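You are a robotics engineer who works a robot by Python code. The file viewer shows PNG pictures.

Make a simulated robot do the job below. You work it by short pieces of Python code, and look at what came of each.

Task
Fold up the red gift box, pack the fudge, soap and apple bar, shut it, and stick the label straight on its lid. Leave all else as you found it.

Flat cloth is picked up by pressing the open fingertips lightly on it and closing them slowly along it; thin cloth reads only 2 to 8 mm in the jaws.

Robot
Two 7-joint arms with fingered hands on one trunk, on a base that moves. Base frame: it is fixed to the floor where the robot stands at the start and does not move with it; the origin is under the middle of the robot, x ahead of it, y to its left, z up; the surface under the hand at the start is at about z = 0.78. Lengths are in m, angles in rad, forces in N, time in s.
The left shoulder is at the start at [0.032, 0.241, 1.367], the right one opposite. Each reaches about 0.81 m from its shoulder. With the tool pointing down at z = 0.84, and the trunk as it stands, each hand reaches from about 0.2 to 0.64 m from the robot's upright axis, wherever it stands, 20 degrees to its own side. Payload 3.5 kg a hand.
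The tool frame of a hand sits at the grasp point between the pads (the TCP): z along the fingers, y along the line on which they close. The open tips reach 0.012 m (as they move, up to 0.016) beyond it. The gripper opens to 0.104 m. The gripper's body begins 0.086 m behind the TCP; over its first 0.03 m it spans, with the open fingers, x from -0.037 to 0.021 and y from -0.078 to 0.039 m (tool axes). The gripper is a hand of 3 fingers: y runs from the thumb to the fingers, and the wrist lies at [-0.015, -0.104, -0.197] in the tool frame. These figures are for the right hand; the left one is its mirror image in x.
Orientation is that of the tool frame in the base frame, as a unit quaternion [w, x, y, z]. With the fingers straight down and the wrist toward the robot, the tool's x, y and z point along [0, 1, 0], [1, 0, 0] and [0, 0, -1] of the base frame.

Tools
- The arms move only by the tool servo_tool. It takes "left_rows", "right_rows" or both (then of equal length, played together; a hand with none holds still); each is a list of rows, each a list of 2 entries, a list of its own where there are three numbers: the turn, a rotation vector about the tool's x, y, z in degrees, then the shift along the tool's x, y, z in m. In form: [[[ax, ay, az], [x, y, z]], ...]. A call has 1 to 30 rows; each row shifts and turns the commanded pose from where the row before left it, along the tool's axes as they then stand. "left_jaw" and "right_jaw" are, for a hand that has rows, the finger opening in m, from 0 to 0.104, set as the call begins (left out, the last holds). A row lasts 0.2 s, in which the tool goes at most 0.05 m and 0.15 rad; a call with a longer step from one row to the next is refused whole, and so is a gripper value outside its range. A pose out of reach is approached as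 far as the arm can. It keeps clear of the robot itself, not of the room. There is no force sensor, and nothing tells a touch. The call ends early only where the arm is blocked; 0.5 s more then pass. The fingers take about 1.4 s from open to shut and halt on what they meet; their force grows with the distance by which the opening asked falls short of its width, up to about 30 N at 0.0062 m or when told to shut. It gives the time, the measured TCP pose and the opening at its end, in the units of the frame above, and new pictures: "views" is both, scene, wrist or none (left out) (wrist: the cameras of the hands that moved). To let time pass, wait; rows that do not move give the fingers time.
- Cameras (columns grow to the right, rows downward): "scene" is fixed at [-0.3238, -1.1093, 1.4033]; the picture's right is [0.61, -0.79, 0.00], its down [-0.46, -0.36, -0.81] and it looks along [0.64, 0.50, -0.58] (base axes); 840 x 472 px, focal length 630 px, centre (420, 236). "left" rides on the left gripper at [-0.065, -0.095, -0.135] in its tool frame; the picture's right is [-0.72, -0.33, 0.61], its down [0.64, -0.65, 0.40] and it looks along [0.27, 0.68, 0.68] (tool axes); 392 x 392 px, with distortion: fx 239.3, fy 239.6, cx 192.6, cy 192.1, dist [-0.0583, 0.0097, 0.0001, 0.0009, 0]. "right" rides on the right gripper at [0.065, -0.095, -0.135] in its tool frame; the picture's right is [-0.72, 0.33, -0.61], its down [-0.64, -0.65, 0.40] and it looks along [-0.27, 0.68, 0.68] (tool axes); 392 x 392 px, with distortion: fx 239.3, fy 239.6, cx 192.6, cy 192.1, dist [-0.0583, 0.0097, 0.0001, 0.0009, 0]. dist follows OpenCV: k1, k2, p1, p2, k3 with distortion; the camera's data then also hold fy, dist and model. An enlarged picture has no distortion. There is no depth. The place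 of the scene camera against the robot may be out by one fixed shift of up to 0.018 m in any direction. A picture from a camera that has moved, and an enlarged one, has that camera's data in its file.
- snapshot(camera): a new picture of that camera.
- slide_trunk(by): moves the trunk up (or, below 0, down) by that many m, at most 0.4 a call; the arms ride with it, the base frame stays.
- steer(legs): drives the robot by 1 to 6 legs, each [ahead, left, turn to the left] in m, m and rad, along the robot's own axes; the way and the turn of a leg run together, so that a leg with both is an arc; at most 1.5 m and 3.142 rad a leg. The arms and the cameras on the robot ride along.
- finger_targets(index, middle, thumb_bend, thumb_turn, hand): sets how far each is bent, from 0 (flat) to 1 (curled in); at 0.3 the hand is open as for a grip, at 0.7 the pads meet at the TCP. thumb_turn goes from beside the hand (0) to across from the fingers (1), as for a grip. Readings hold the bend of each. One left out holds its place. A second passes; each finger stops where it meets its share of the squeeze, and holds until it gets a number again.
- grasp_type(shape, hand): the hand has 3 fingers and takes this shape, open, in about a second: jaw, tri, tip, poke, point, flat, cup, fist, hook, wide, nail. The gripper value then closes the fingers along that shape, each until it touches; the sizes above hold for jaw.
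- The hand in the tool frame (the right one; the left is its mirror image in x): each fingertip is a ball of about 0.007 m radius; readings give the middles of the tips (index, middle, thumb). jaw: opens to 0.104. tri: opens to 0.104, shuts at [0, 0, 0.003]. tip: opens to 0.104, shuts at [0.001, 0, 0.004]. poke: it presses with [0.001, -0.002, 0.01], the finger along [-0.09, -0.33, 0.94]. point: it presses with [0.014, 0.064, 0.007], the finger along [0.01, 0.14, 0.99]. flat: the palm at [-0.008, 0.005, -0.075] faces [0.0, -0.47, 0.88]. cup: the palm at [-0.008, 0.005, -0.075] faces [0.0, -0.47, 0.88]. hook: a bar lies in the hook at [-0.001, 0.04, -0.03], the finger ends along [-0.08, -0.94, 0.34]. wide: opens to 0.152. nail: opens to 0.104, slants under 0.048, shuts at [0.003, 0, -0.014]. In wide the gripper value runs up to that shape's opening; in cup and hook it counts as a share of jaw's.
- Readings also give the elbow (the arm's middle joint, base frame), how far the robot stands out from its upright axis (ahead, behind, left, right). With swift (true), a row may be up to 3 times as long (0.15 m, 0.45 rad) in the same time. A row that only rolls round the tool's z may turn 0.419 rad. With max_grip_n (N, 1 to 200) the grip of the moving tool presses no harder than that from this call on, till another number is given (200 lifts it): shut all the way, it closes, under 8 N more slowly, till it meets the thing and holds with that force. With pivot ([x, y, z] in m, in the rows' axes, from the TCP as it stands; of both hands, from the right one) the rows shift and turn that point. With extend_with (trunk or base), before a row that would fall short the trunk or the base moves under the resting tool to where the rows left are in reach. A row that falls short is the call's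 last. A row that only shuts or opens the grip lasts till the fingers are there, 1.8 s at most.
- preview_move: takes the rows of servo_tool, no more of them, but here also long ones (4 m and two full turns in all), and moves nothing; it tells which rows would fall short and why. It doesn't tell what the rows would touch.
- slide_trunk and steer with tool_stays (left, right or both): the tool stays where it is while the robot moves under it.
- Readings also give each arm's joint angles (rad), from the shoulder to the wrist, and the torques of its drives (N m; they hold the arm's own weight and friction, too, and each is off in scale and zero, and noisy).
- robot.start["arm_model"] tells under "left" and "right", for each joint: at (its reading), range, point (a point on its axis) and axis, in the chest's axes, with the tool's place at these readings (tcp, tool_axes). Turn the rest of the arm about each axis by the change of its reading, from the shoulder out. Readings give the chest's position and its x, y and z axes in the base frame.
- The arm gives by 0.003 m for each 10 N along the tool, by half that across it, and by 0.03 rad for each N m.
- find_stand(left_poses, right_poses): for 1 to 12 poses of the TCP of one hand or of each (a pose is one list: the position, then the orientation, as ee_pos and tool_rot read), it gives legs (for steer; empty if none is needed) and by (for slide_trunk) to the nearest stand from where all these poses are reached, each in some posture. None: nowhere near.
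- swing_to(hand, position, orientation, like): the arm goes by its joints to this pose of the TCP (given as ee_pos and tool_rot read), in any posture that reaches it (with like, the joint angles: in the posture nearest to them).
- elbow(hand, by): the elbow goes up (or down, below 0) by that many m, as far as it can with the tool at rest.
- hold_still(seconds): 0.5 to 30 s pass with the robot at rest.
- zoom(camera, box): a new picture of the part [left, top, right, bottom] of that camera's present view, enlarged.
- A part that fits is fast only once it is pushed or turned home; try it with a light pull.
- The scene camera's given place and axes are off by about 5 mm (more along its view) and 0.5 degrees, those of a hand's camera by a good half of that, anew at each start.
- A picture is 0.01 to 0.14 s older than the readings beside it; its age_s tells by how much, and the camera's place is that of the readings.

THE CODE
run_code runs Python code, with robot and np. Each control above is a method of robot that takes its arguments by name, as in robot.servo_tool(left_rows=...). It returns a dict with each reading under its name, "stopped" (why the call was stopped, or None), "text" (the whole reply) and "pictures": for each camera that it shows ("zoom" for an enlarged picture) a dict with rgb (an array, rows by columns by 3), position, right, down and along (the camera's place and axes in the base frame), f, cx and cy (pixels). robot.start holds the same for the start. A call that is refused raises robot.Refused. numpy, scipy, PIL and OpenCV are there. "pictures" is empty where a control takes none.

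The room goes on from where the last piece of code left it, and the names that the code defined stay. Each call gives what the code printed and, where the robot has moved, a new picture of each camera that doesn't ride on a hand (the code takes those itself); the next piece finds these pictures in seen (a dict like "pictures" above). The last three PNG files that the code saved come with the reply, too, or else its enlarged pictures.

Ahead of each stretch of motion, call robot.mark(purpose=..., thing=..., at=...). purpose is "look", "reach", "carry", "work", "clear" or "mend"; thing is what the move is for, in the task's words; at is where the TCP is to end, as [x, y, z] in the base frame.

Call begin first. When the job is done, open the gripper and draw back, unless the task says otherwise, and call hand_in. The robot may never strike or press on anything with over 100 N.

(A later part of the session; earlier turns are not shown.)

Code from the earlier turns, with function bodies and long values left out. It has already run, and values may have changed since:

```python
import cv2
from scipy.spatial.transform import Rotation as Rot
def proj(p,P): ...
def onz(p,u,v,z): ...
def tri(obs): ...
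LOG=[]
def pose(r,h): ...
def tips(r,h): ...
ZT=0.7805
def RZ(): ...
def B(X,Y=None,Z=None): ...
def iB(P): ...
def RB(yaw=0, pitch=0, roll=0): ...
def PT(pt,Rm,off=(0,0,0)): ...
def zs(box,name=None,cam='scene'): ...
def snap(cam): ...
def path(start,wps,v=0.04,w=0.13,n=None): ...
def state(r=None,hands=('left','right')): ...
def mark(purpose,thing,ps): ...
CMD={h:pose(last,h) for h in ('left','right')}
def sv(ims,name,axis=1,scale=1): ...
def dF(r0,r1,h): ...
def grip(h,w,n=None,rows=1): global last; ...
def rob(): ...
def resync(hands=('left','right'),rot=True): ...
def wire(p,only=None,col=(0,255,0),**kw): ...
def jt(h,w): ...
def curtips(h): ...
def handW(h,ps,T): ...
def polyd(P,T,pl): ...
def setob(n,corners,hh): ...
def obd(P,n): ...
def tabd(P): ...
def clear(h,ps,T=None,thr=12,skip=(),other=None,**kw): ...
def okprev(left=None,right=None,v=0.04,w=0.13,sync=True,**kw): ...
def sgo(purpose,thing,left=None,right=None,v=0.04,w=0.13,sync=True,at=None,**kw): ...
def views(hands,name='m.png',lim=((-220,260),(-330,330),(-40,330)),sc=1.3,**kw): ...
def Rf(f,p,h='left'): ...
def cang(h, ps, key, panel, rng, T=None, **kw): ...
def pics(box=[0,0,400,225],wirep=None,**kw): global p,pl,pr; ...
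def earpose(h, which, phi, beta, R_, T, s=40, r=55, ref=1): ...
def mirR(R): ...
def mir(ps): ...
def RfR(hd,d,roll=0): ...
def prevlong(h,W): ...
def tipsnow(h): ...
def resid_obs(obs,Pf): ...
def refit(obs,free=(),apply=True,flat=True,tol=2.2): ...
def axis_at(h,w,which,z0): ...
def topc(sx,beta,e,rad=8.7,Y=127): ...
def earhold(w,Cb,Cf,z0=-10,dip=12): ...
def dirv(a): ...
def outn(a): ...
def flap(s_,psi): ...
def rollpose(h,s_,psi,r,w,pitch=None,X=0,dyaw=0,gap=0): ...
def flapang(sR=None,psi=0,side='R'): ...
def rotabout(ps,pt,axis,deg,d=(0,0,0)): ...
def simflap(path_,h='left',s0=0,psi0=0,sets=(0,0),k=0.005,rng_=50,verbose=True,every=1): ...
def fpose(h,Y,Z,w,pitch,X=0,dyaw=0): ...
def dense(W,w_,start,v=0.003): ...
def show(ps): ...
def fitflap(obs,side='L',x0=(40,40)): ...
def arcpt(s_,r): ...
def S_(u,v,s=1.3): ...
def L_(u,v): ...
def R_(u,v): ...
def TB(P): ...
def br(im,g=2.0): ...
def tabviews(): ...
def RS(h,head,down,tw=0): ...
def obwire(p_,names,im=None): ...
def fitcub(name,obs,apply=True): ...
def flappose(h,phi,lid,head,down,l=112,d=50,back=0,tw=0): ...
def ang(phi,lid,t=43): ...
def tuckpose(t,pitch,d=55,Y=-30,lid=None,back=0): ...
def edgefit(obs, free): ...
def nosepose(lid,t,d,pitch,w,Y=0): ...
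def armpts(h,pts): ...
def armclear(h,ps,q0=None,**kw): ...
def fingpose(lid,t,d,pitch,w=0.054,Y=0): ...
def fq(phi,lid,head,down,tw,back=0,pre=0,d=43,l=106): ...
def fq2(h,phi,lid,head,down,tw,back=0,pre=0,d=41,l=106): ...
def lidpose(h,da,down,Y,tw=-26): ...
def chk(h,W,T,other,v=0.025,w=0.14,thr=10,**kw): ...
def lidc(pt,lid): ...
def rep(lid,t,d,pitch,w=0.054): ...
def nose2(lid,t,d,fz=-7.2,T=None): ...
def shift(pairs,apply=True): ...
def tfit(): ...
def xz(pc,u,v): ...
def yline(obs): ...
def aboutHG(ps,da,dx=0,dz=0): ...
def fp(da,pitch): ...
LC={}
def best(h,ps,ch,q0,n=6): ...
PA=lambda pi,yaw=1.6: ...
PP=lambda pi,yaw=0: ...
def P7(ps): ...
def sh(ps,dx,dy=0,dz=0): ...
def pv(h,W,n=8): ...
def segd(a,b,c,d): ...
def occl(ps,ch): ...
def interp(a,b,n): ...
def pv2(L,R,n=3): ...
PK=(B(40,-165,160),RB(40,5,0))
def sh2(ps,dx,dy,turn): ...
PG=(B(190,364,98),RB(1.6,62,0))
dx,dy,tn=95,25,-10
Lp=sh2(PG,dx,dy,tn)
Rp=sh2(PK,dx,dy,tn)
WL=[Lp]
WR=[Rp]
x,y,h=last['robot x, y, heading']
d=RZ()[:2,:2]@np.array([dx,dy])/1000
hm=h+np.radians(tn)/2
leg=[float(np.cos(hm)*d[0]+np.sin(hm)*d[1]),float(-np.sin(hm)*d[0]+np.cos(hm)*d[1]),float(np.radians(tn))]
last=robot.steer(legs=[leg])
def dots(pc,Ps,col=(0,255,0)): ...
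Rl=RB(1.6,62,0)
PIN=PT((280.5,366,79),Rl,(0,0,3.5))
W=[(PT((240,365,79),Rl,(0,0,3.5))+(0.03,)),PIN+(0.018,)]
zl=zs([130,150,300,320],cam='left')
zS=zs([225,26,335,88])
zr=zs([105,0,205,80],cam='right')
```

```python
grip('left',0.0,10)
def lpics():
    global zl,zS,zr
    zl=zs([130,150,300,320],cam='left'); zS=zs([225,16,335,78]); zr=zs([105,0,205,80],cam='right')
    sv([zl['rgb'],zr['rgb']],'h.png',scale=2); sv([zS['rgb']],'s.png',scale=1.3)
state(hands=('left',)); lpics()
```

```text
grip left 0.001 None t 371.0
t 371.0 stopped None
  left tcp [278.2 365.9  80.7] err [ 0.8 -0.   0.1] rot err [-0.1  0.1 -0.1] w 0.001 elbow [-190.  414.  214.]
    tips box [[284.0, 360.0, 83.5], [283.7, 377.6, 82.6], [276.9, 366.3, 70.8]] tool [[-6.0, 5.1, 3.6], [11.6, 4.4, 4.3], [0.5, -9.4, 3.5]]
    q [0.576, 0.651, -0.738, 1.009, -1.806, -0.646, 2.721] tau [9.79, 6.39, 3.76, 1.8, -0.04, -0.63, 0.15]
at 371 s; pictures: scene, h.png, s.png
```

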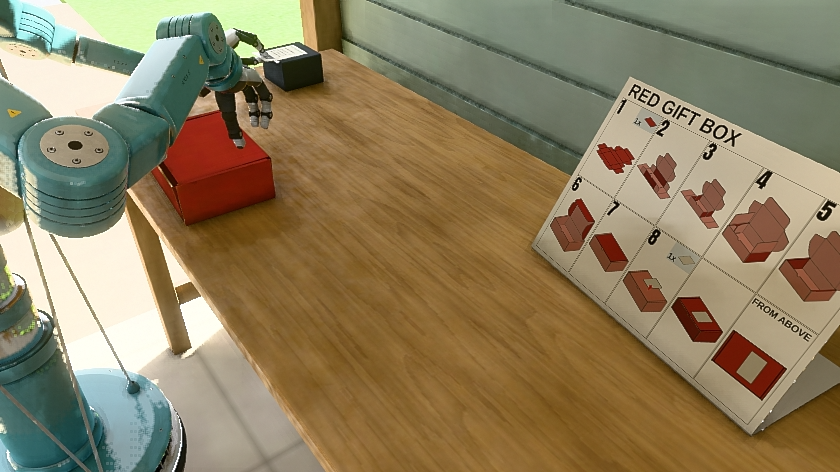

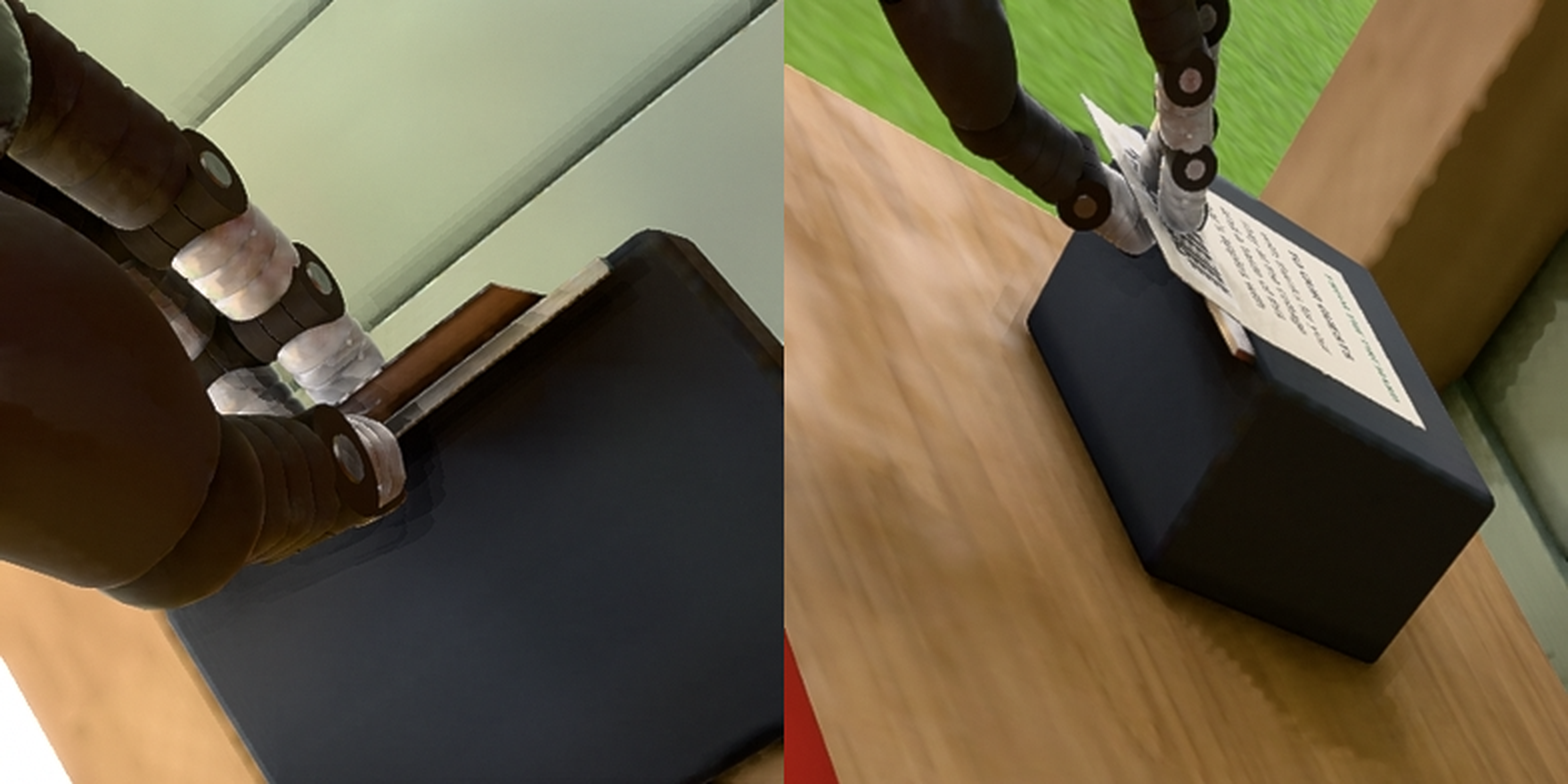

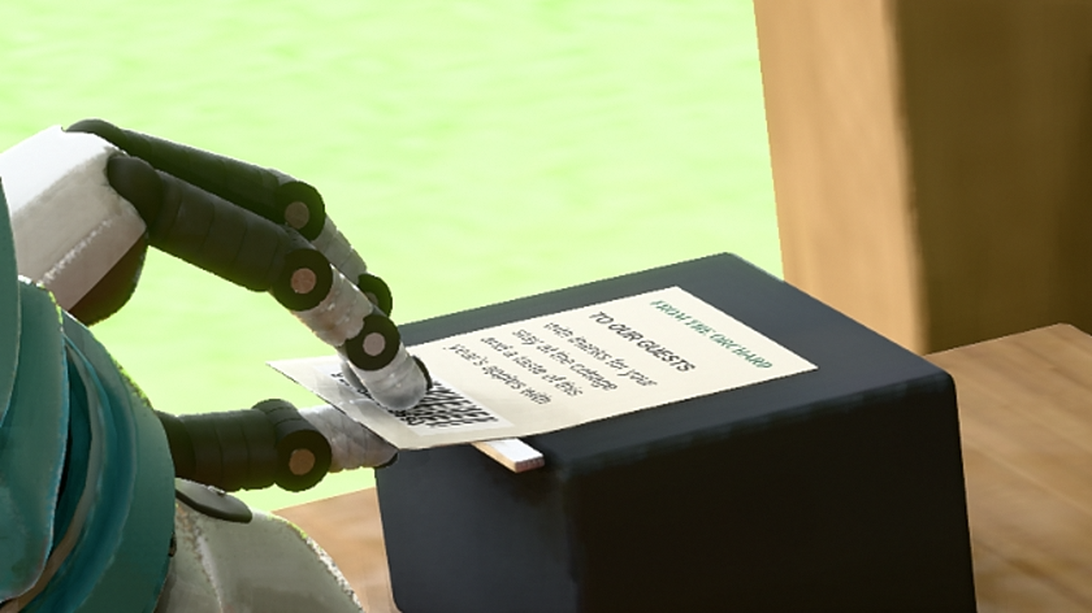

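```python
r0=last
W=[PT((283.5,366,101),Rl,(0,0,3.5))]
sgo('work','label',left=W,v=0.006)
print(dF(r0,last,'left')); lpics()
```

```text
4 rows: every row is in reach
t 372.1 stopped None
  left tcp [281.5 366.3 100.4] err [ 1.   0.4 -2.2] rot err [ 0.1  0.  -0.1] w 0.0 elbow [-196.  421.  218.]
    tips box [[287.2, 360.4, 103.2], [286.4, 377.3, 100.1], [280.6, 366.1, 93.4]] tool [[-6.0, 5.1, 3.6], [10.9, 2.3, 4.8], [-0.1, -6.6, 2.5]]
    q [0.557, 0.679, -0.686, 1.103, -1.737, -0.592, 2.623] tau [10.48, 6.78, 3.97, 2.46, -0.18, -0.74, 0.16]
[-0.   0.5 -1.1]
at 372 s; pictures: scene, h.png, s.png
```

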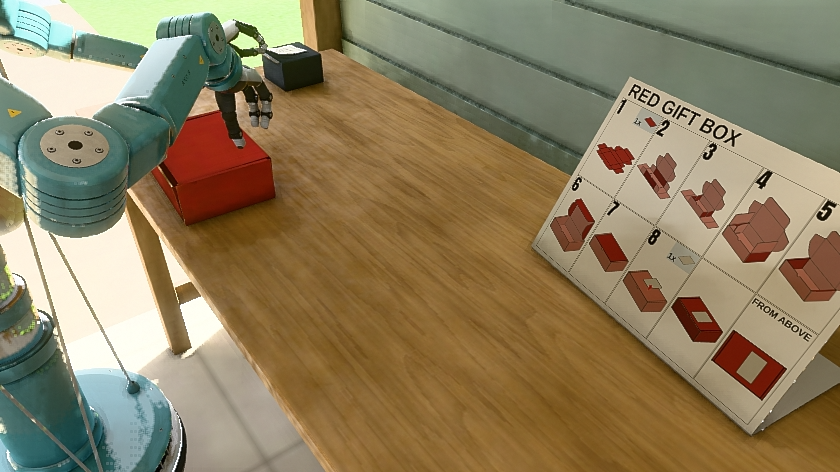

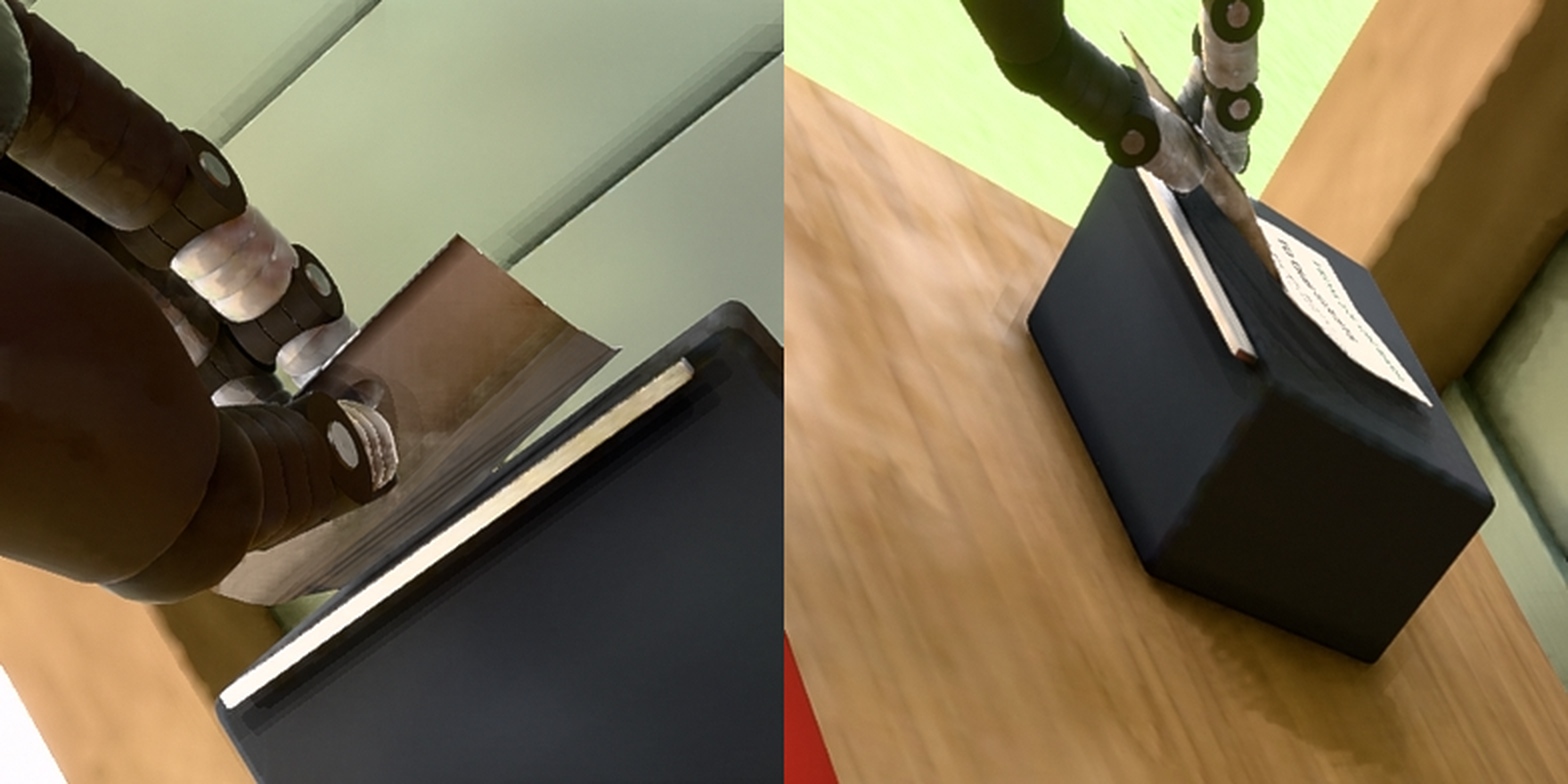

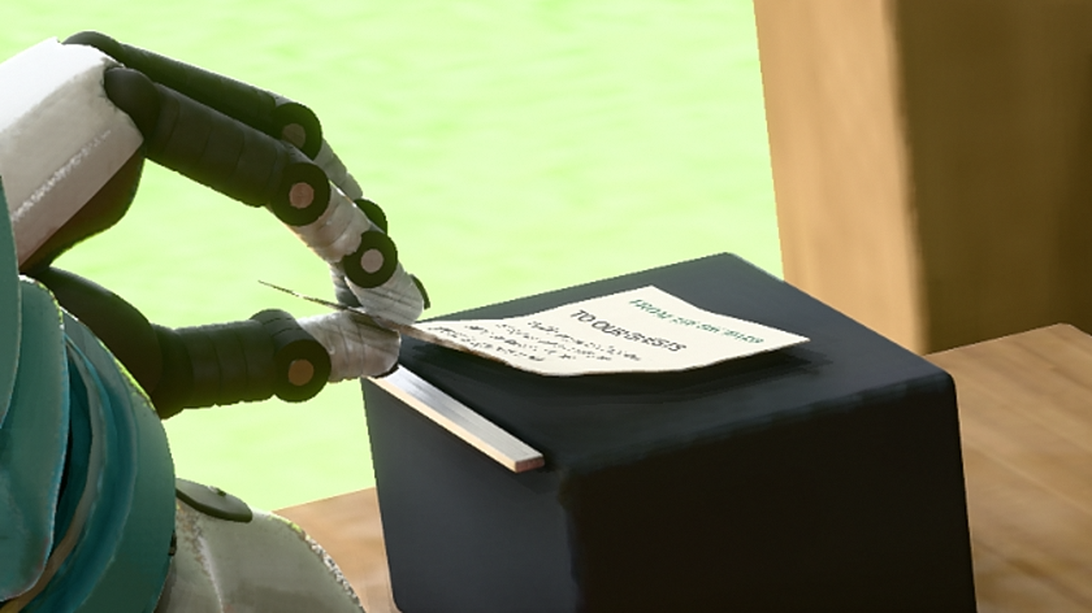

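```python
W=[PT((283,366,128),RB(1.6,66,0),(0,0,3.5)),PT((258,345,160),RB(1,72,0),(0,0,3.5))]
sgo('carry','label',left=W,v=0.015,at=PP(72))
zl=zs([100,110,340,350],cam='left'); zS=zs([215,0,345,73]); zr=zs([125,0,245,100],cam='right')
sv([zl['rgb'],zr['rgb']],'h.png',scale=2); sv([zS['rgb']],'s.png',scale=1.3)
```

```text
5 rows: every row is in reach
t 373.6 stopped None
  left tcp [254.9 346.9 160.4] err [ 0.2  2.  -0.7] rot err [-0.1  0.2 -0.3] w 0.0 elbow [-216.  437.  212.]
    tips box [[260.0, 341.0, 164.2], [259.9, 357.9, 161.1], [255.2, 346.8, 153.4]] tool [[-6.0, 5.1, 3.6], [10.9, 2.3, 4.8], [-0.1, -6.6, 2.5]]
    q [0.452, 0.731, -0.628, 1.34, -1.724, -0.723, 2.531] tau [9.48, 6.96, 4.37, 3.2, -0.24, -0.72, 0.14]
at 374 s; pictures: scene, h.png, s.png
```

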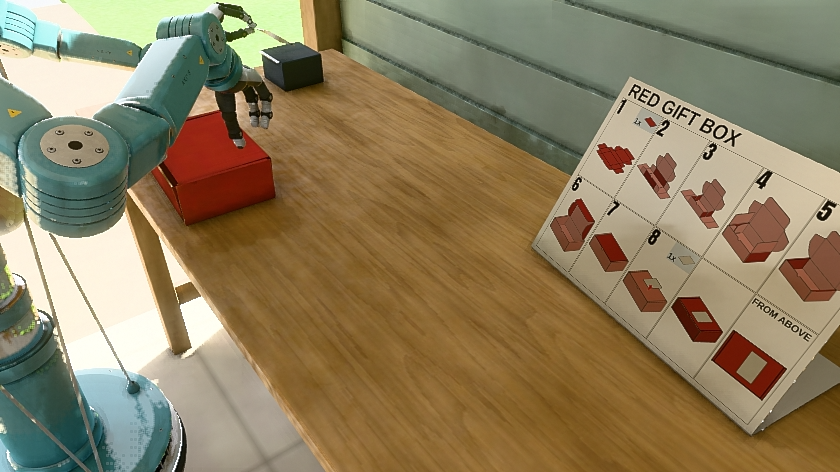

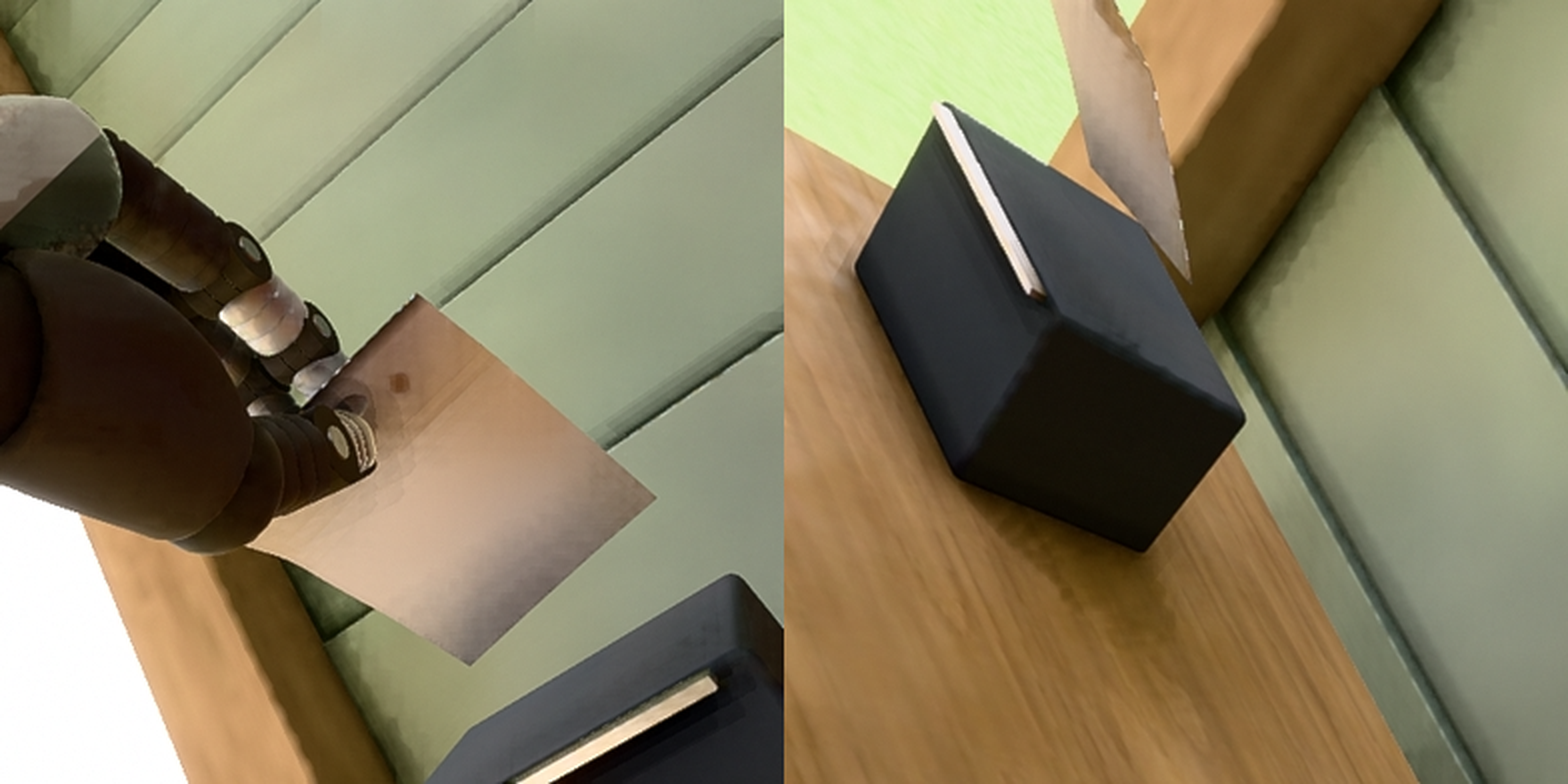

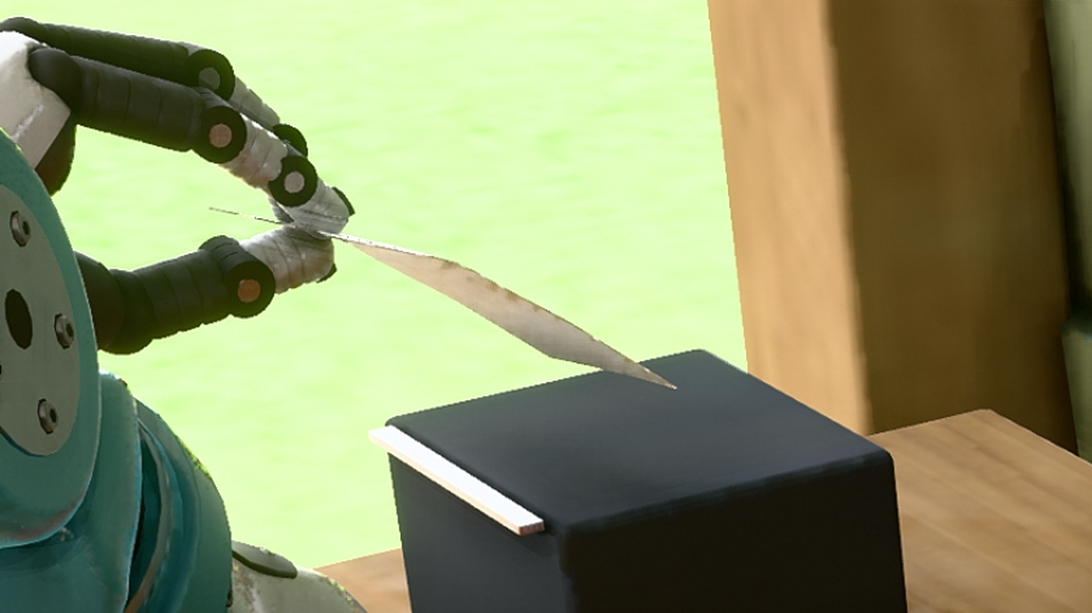

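```python
ob={'NR':[(zS,318/1.3,232/1.3),(zl,417/2,294/2)],'FR':[(zS,677/1.3,389/1.3),(zl,657/2,497/2),(zr,(1191-784)/2,285/2)],'FL':[(zS,551/1.3,358/1.3),(zl,470/2,666/2),(zr,(1092-784)/2,168/2)]}
pL,RL=pose(last,'left'); LH={}
for k,o in ob.items():
    X,e=tri(o); LH[k]=RL.T@(X-pL)*1000; print(k,iB(X).round(1),np.round(np.array(e)*1000,1),'tool',LH[k].round(1))
print('far edge',np.linalg.norm(LH['FL']-LH['FR']),'right edge',np.linalg.norm(LH['NR']-LH['FR']))
print('scene check of fingertips',(proj(zS,tips(last,'left'))*1.3).round(0),'L',(proj(zl,tips(last,'left'))*2).round(0))
```

```text
NR [247.9 311.3 166.7] [0.7 0.7] tool [-35.4   3.5  -9.3]
FR [345.2 310.5 105.4] [0.3 1.3 1.1] tool [-38.1 -24.9 102.1]
FL [339.2 385.4  94.9] [0.3 1.6 1.4] tool [ 36.9 -36.  101.1]
far edge 75.86489100159943 right edge 115.05208835538738
scene check of fingertips [[320. 208.]
 [298. 203.]
 [302. 245.]] L [[344. 388.]
 [300. 440.]
 [341. 441.]]
at 374 s; pictures: none, as the robot has not moved
```

```python
def labframe():
    v=LH['FL']-LH['FR']; v/=np.linalg.norm(v); u=LH['FR']-LH['NR']; u/=np.linalg.norm(u)
    n=np.cross(u,v); n/=np.linalg.norm(n); a=(u+np.cross(v,n)); a/=np.linalg.norm(a)
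    return np.stack([a,np.cross(n,a),n],1),(LH['FL']+LH['FR'])/2
Ft,ft=labframe()
def labpose(far,al,yaw=0,roll=0):
    Rw=RZ()@Rot.from_euler('ZYX',[yaw,al,roll],degrees=True).as_matrix(); Rm=Rw@Ft.T
    return PT(far,Rm,ft)
HOV=labpose((60.3,-20,95),28); print(show(HOV))
mid=labpose((215,175,128),29)
W=[mid,labpose((75,-5,110),28),HOV]
P_=path(CMD['left'],W,0.035,0.13)
for ps in P_: print(show(ps)[0],iB(ps[0]+ps[1]@LH['FL']/1000).round(0),clear('left',ps,thr=25,other=(CMD['right'],None)))
okprev(left=W,v=0.035)
for al,hz in ((28,80),(33,80-22),(35,80-26)):
    ps=labpose((60.3-0,-20,hz),al); print(al,show(ps),clear('left',ps,thr=25))
```

```text
([-31.4, -22.5, 148.3], 'z', [0.97, -0.01, -0.24], 'y', [0.23, -0.15, 0.96])
[234.6, 318.0, 167.1] [320. 357. 104.] {}
[214.5, 291.2, 172.2] [302. 331. 111.] {}
[194.3, 264.4, 176.4] [283. 304. 117.] {}
[174.0, 237.6, 179.6] [263. 278. 122.] {}
[153.6, 210.9, 181.8] [244. 251. 126.] {'sL': 'cam 23', 'mL': 'cam 23'}
[133.2, 184.2, 182.8] [224. 225. 128.] {'lid': 'cam 15', 'efL': 'cam 11', 'lL': 'cam 16', 'sL': 'cam 10', 'mL': 'cam 9', 'iL': 'cam 12'}
[112.7, 157.4, 182.8] [203. 198. 128.] {'f': 'cam 22', 'lid': 'cam 10', 'tuck': 'cam 14', 'efL': 'cam 14', 'lL': 'cam 12', 'sL': 'cam 14', 'mL': 'cam 10', 'iL': 'cam 11'}
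[91.8, 129.7, 182.0] [183. 170. 128.] {'f': 'cam 9', 'lid': 'cam 10', 'tuck': 'cam 11'}
[70.8, 101.6, 180.5] [162. 142. 126.] {'f': 'cam 8', 'lid': 'cam 18', 'tuck': 'cam 18'}
[49.8, 73.8, 178.0] [141. 114. 124.] {'f': 'cam 16'}
[28.9, 46.8, 174.6] [120.  87. 121.] {}
[8.2, 21.2, 170.2] [100.  62. 117.] {}
[-12.0, -2.3, 164.8] [ 80.  38. 111.] {}
[-31.4, -22.5, 148.3] [60. 18. 95.] {}
14 rows: every row is in reach
28 ([-31.4, -22.5, 133.3], 'z', [0.97, -0.01, -0.24], 'y', [0.23, -0.15, 0.96]) {}
33 ([-26.4, -22.5, 119.1], 'z', [0.95, -0.01, -0.32], 'y', [0.31, -0.15, 0.94]) {'f': 't1 16', 'lid': 't2 17', 'tuck': 't2 18'}
35 ([-24.2, -22.5, 118.1], 'z', [0.94, -0.01, -0.35], 'y', [0.35, -0.15, 0.93]) {'f': 't1 18', 'lid': 't2 18', 'tuck': 't2 19'}
at 374 s; pictures: scene
```

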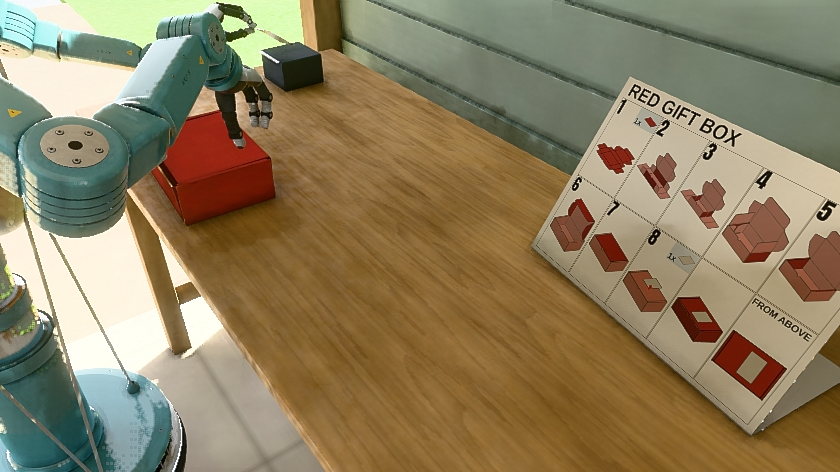

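```python
W=[labpose((205,205,148),31),labpose((78,5,122),29),HOV]
P_=path(CMD['left'],W,0.035,0.13)
print([clear('left',ps,thr=28,other=(CMD['right'],None)) for ps in P_])
sgo('carry','label',left=W,v=0.035,at=labpose((60.3,-20,80),28))
def ppics():
    global zS,zr,zl
    zS=zs([135,85,285,195]); zr=zs([0,10,230,260],cam='right'); zl=snap('left')
    sv([zS['rgb']],'s.png',scale=1.5); sv([zr['rgb'],zl['rgb']],'h.png',scale=2)
ppics()
```

```text
[{}, {}, {}, {}, {}, {}, {}, {}, {}, {}, {}, {}, {}, {}]
14 rows: every row is in reach
t 376.9 stopped None
  left tcp [-30.9 -20.2 148.4] err [0.5 2.3 0.1] rot err [-0.3 -0.1  0.2] w 0.0005 elbow [-346.  273.  125.]
    tips box [[-26.5, -26.9, 151.6], [-25.1, -9.8, 151.1], [-29.9, -19.3, 141.5]] tool [[-6.0, 5.1, 3.6], [10.9, 2.3, 4.8], [-0.1, -6.6, 2.5]]
    q [0.031, 0.127, -1.093, 1.709, -2.053, -1.134, 1.639] tau [1.81, -3.12, -0.21, 5.3, -0.59, -0.12, 0.05]
at 377 s; pictures: scene, s.png, h.png
```

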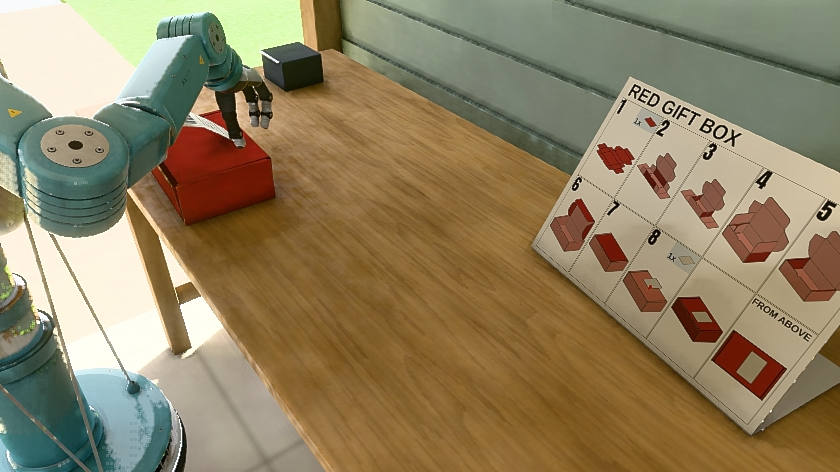

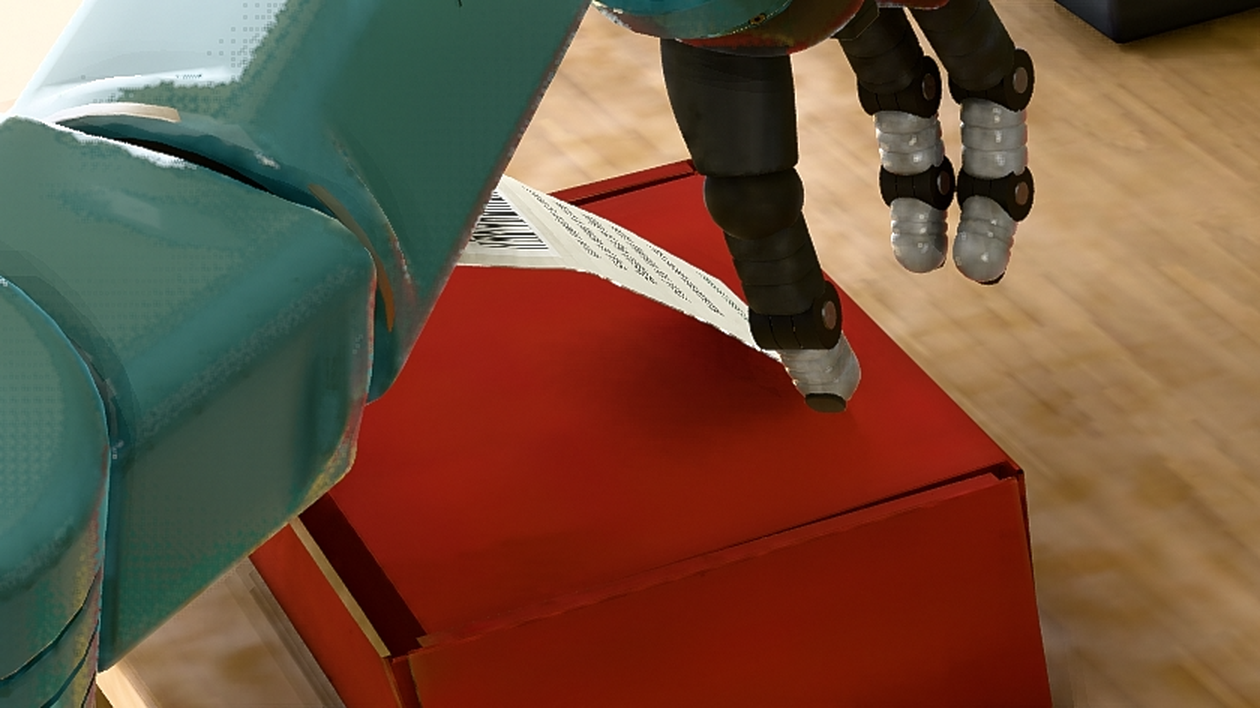

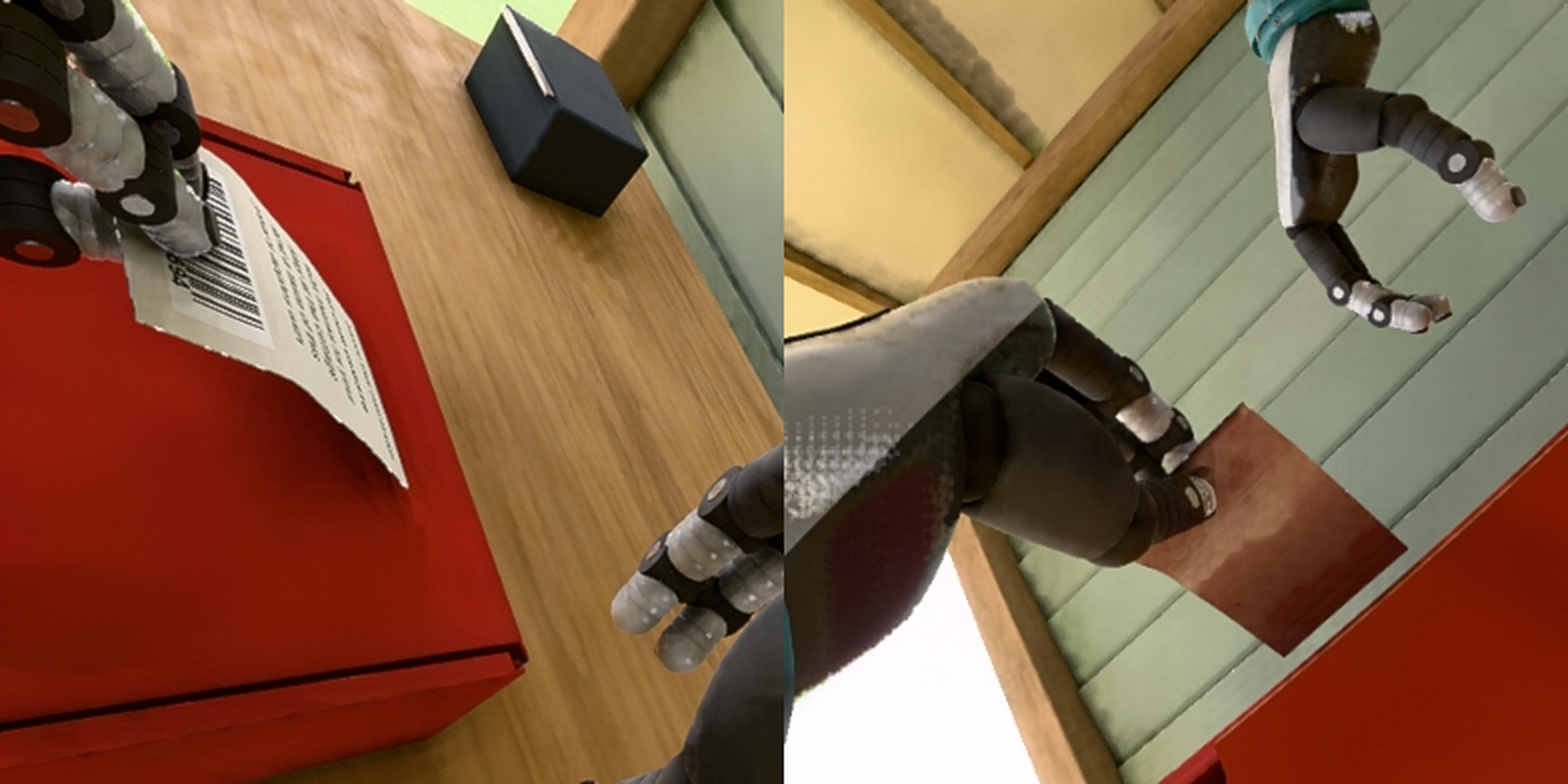

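```python
zr2=zs([20,40,150,180],cam='right'); zl2=zs([160,185,330,345],cam='left')
sv([zr2['rgb'],zl2['rgb']],'h.png',scale=2)
ob={'NR':[(zr,135/2,319/2),(zl,*R_(1243,402))],'FR':[(zr,407/2,489/2),(zl,*R_(1408,548))],'FL':[(zr,341/2,300/2),(zl,*R_(1284,657))]}
pL,RL=pose(last,'left')
for k,o in ob.items():
    X,e=tri(o); print(k,iB(X).round(1),np.round(np.array(e)*1000,1),'pred',iB(pL+RL@LH[k]/1000).round(1))
for uv in [(359,184),(521,643),(0,722),(205,133)]: print('lid',iB(onz(zr,uv[0]/2,uv[1]/2,ZT+.0805)).round(1))
```

```text
NR [-40.2 -56.8 149.9] [0.2 0.2] pred [-40.9 -55.6 148.9]
FR [ 51.8 -56.5  87. ] [0.1 0.1] pred [ 61.  -55.7  95.4]
FL [48.1 21.4 90.3] [4.3 4.3] pred [61.2 20.1 95.7]
lid [ 84.4 116.   80.5]
lid [  81.7 -119.5   80.5]
lid [ -64.1 -117.4   80.5]
lid [ 20.1 114.   80.5]
at 377 s; pictures: h.png
```

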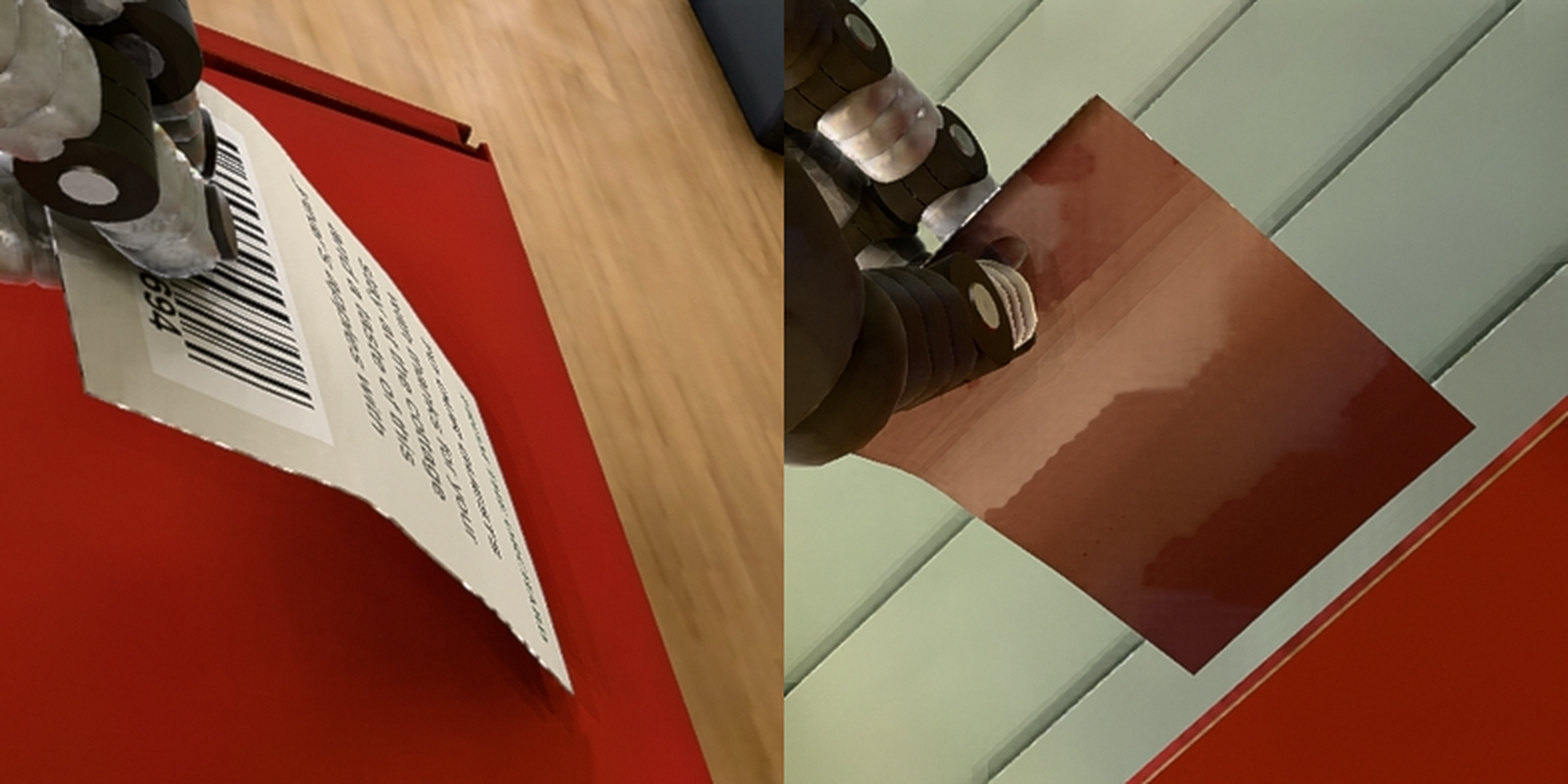

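```python
ob={'NR':[(zr2,85/2,392/2),(zl2,*R_(1098,95))],'FR':[(zr2,574/2,694/2),(zl2,*R_(1476,427))],'FL':[(zr2,474/2,395/2),(zl2,*R_(1195,675))]}
CP={}
for k,o in ob.items():
    X,e=tri(o); CP[k]=iB(X); print(k,iB(X).round(1),np.round(np.array(e)*1000,1))
# right edge profile from the scene and right cameras, in the plane of that edge
def onY(pc,u,v,Y):
    o,d=xz(pc,u,v); return o+d*(Y-o[1])/d[1]
print([onY(zr2,u/2,v/2,-56.6).round(1)[[0,2]].tolist() for u,v in [(85,392),(200,437),(290,472),(365,499),(420,545),(500,615),(574,694)]])
zr3=zs([120,150,190,230],cam='right'); zr4=zs([0,180,100,260],cam='right')
sv([zr3['rgb'],zr4['rgb']],'h.png',scale=2)
```

```text
NR [-40.1 -56.9 149.7] [0.2 0.2]
FR [ 52.6 -56.4  86.8] [0. 0.]
FL [52.4 19.5 87.5] [0.4 0.4]
[[-40.1, 149.6], [-27.1, 145.0], [-15.3, 140.9], [-4.2, 137.4], [6.8, 128.4], [26.6, 111.9], [52.4, 87.2]]
at 377 s; pictures: h.png
```

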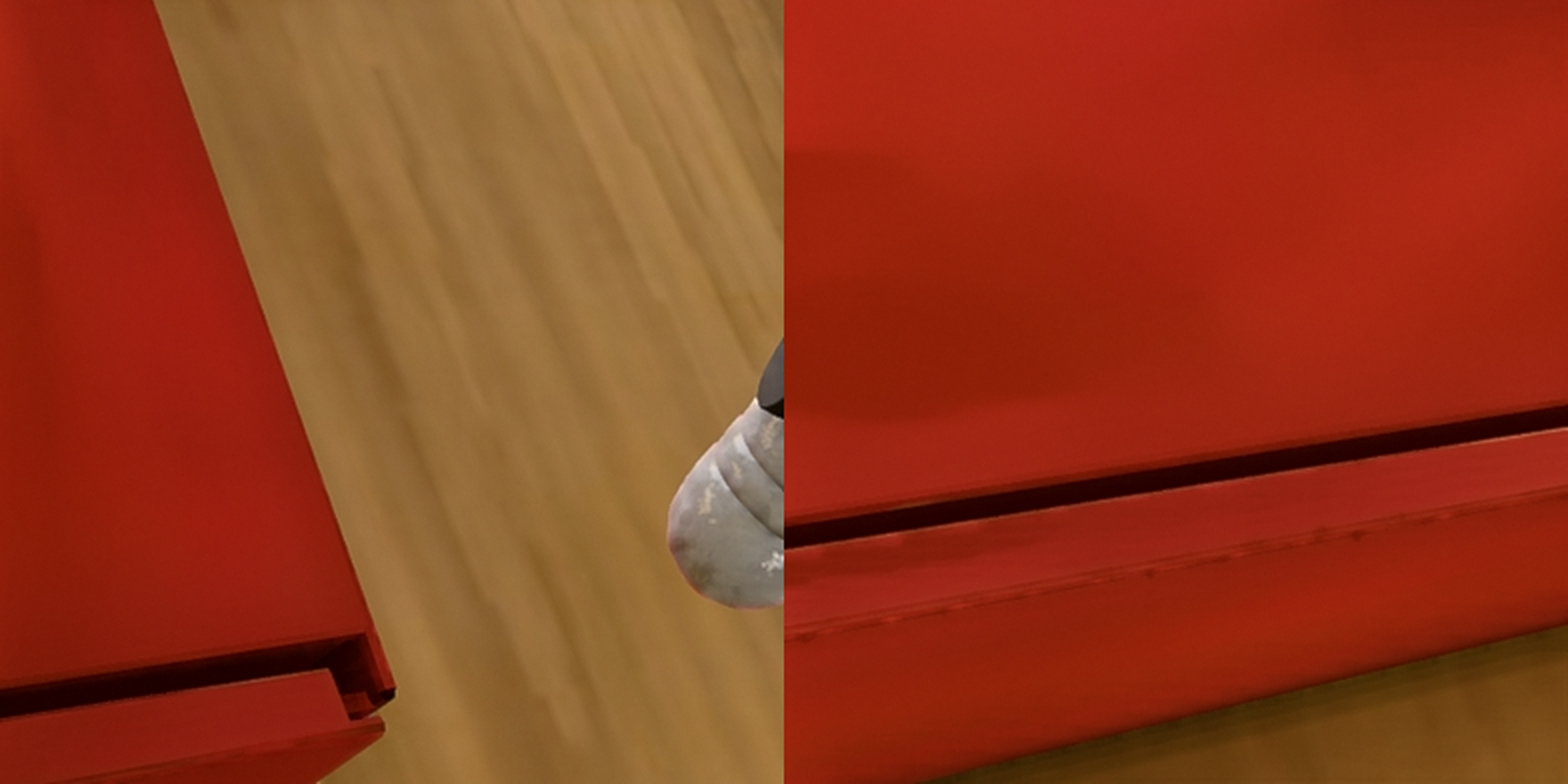

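```python
bk=np.array([iB(onz(pc,u/2,v/2,ZT+.080)) for pc,u,v in [(zr2,493,163),(zr2,712,783),(zr3,155,0),(zr3,372,618)]]); print(bk.round(1)); print('back edge yaw',-np.degrees(np.arctan(np.polyfit(bk[:,1],bk[:,0],1)[0])))
rt=np.array([iB(onz(pc,u/2,v/2,ZT+z)) for pc,u,v,z in [(zr3,360,633,.0785),(zr3,0,688,.078),(zr4,783,404,.077),(zr4,0,525,.076)]]); print(rt.round(1)); print('right edge yaw',np.degrees(np.arctan(np.polyfit(rt[:,0],rt[:,1],1)[0])))
print('left edge',iB(onz(zr2,482/2,159/2,ZT+.080)).round(1),iB(onz(zr2,205/2,68/2,ZT+.079)).round(1))
zz=zs([130,100,290,230]); sv([wire(zz,only=['lid','f','sR'])],'s.png',scale=1.5)
for nm,o in (('back right corner',[(zr3,396/2,690/2),(zS,1025/1.5,472/1.5)]),('back left corner',[(zr2,488/2,145/2),(zS,693/1.5,160/1.5)])):
    X,e=tri(o); print(nm,iB(X).round(1),np.round(np.array(e)*1000,1))
```

```text
[[  85.7  111.9   80. ]
 [  83.4  -74.2   80. ]
 [  84.5  -32.1   80. ]
 [  83.3 -117.    80. ]]
back edge yaw -0.6277461724792947
[[  82.1 -118.    78.5]
 [  37.4 -117.4   78. ]
 [  22.1 -117.    77. ]
 [ -55.7 -115.9   76. ]]
right edge yaw -0.8890429620682869
left edge [ 82.7 112.   80. ] [ 19.2 111.8  79. ]
back right corner [  84.2 -125.5   78.6] [0.1 0.1]
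back left corner [ 78.1 105.   88.3] [1.1 1.1]
at 377 s; pictures: s.png
```

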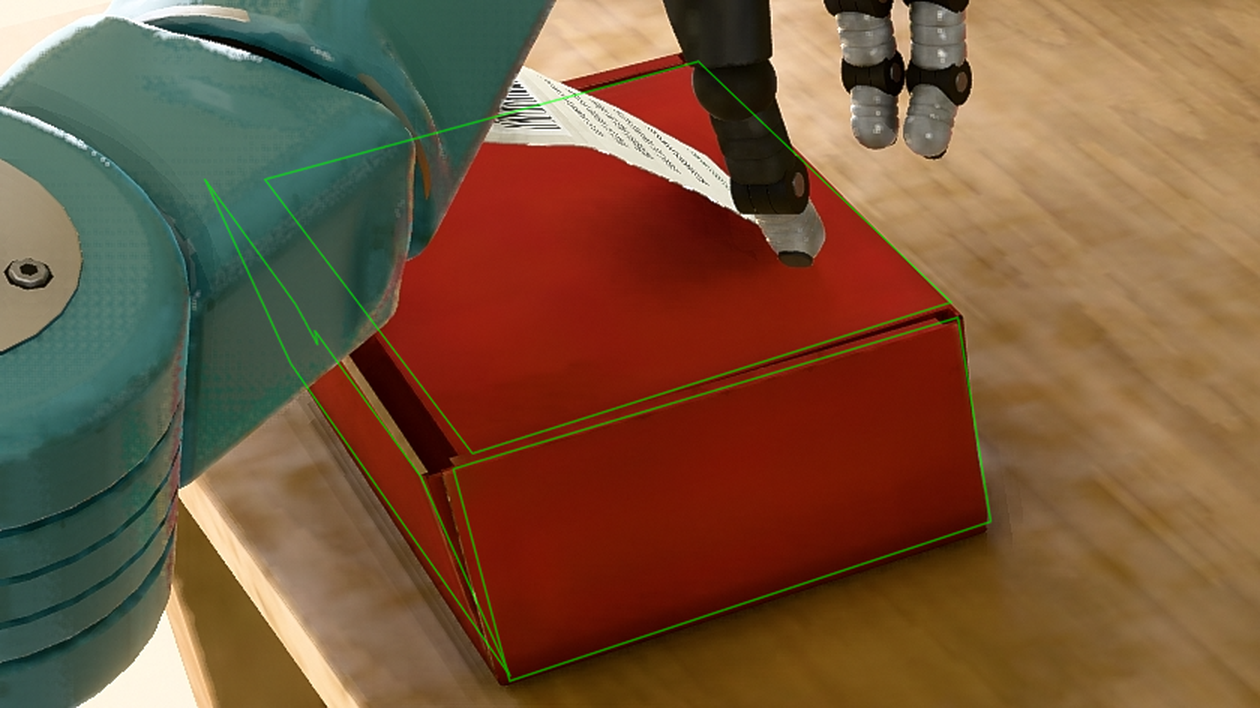

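```python
pL,RL=pose(last,'left'); Pp=RL.T@(B(-29.7,-18.7,146.1)-pL)*1000; print(Pp)
RL0=RL.copy()
def laypose(X,h,s1,Y=-21.7):
    Rw=RZ()@Rot.from_euler('ZY',[-0.8,s1-19],degrees=True).as_matrix()@RZ().T
    return PT((X,Y,80+h),Rw@RL0,Pp)
W=[laypose(-22.3,62,19)+(0.005,),laypose(-27.5,52,24)+(0.007,),laypose(-31.7,45,27)+(0.007,),laypose(-36.5,32,30)+(0.007,)]
for w_ in W: print(show(w_[:2]),clear('left',w_[:2],thr=20))
sgo('carry','label',left=W,w=0.06)
ppics()
```

```text
[ 1.19100637 -2.17246453  1.63957179]
([-23.5, -23.2, 144.3], 'z', [0.97, -0.03, -0.23], 'y', [0.22, -0.15, 0.96]) {}
([-28.5, -23.2, 134.4], 'z', [0.95, -0.03, -0.31], 'y', [0.31, -0.15, 0.94]) {}
([-32.6, -23.2, 127.4], 'z', [0.93, -0.03, -0.36], 'y', [0.36, -0.15, 0.92]) {}
([-37.2, -23.2, 114.5], 'z', [0.91, -0.03, -0.41], 'y', [0.4, -0.16, 0.9]) {'f': 't2 17', 'lid': 't2 16', 'tuck': 't2 19'}
7 rows: every row is in reach
t 378.8 stopped None
  left tcp [-36.8 -22.1 113.1] err [ 0.5  1.1 -1.4] rot err [-0.1 -0.1 -0.2] w 0.0005 elbow [-367.  271.  130.]
    tips box [[-33.4, -29.0, 114.6], [-30.5, -11.8, 114.6], [-37.1, -21.2, 106.1]] tool [[-6.4, 3.8, 2.7], [10.9, 2.3, 4.8], [-0.1, -6.6, 2.5]]
    q [-0.038, 0.115, -1.058, 1.751, -1.904, -1.049, 1.566] tau [2.17, -3.58, -0.97, 4.6, -0.79, -0.21, 0.18]
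at 379 s; pictures: scene, s.png, h.png
```

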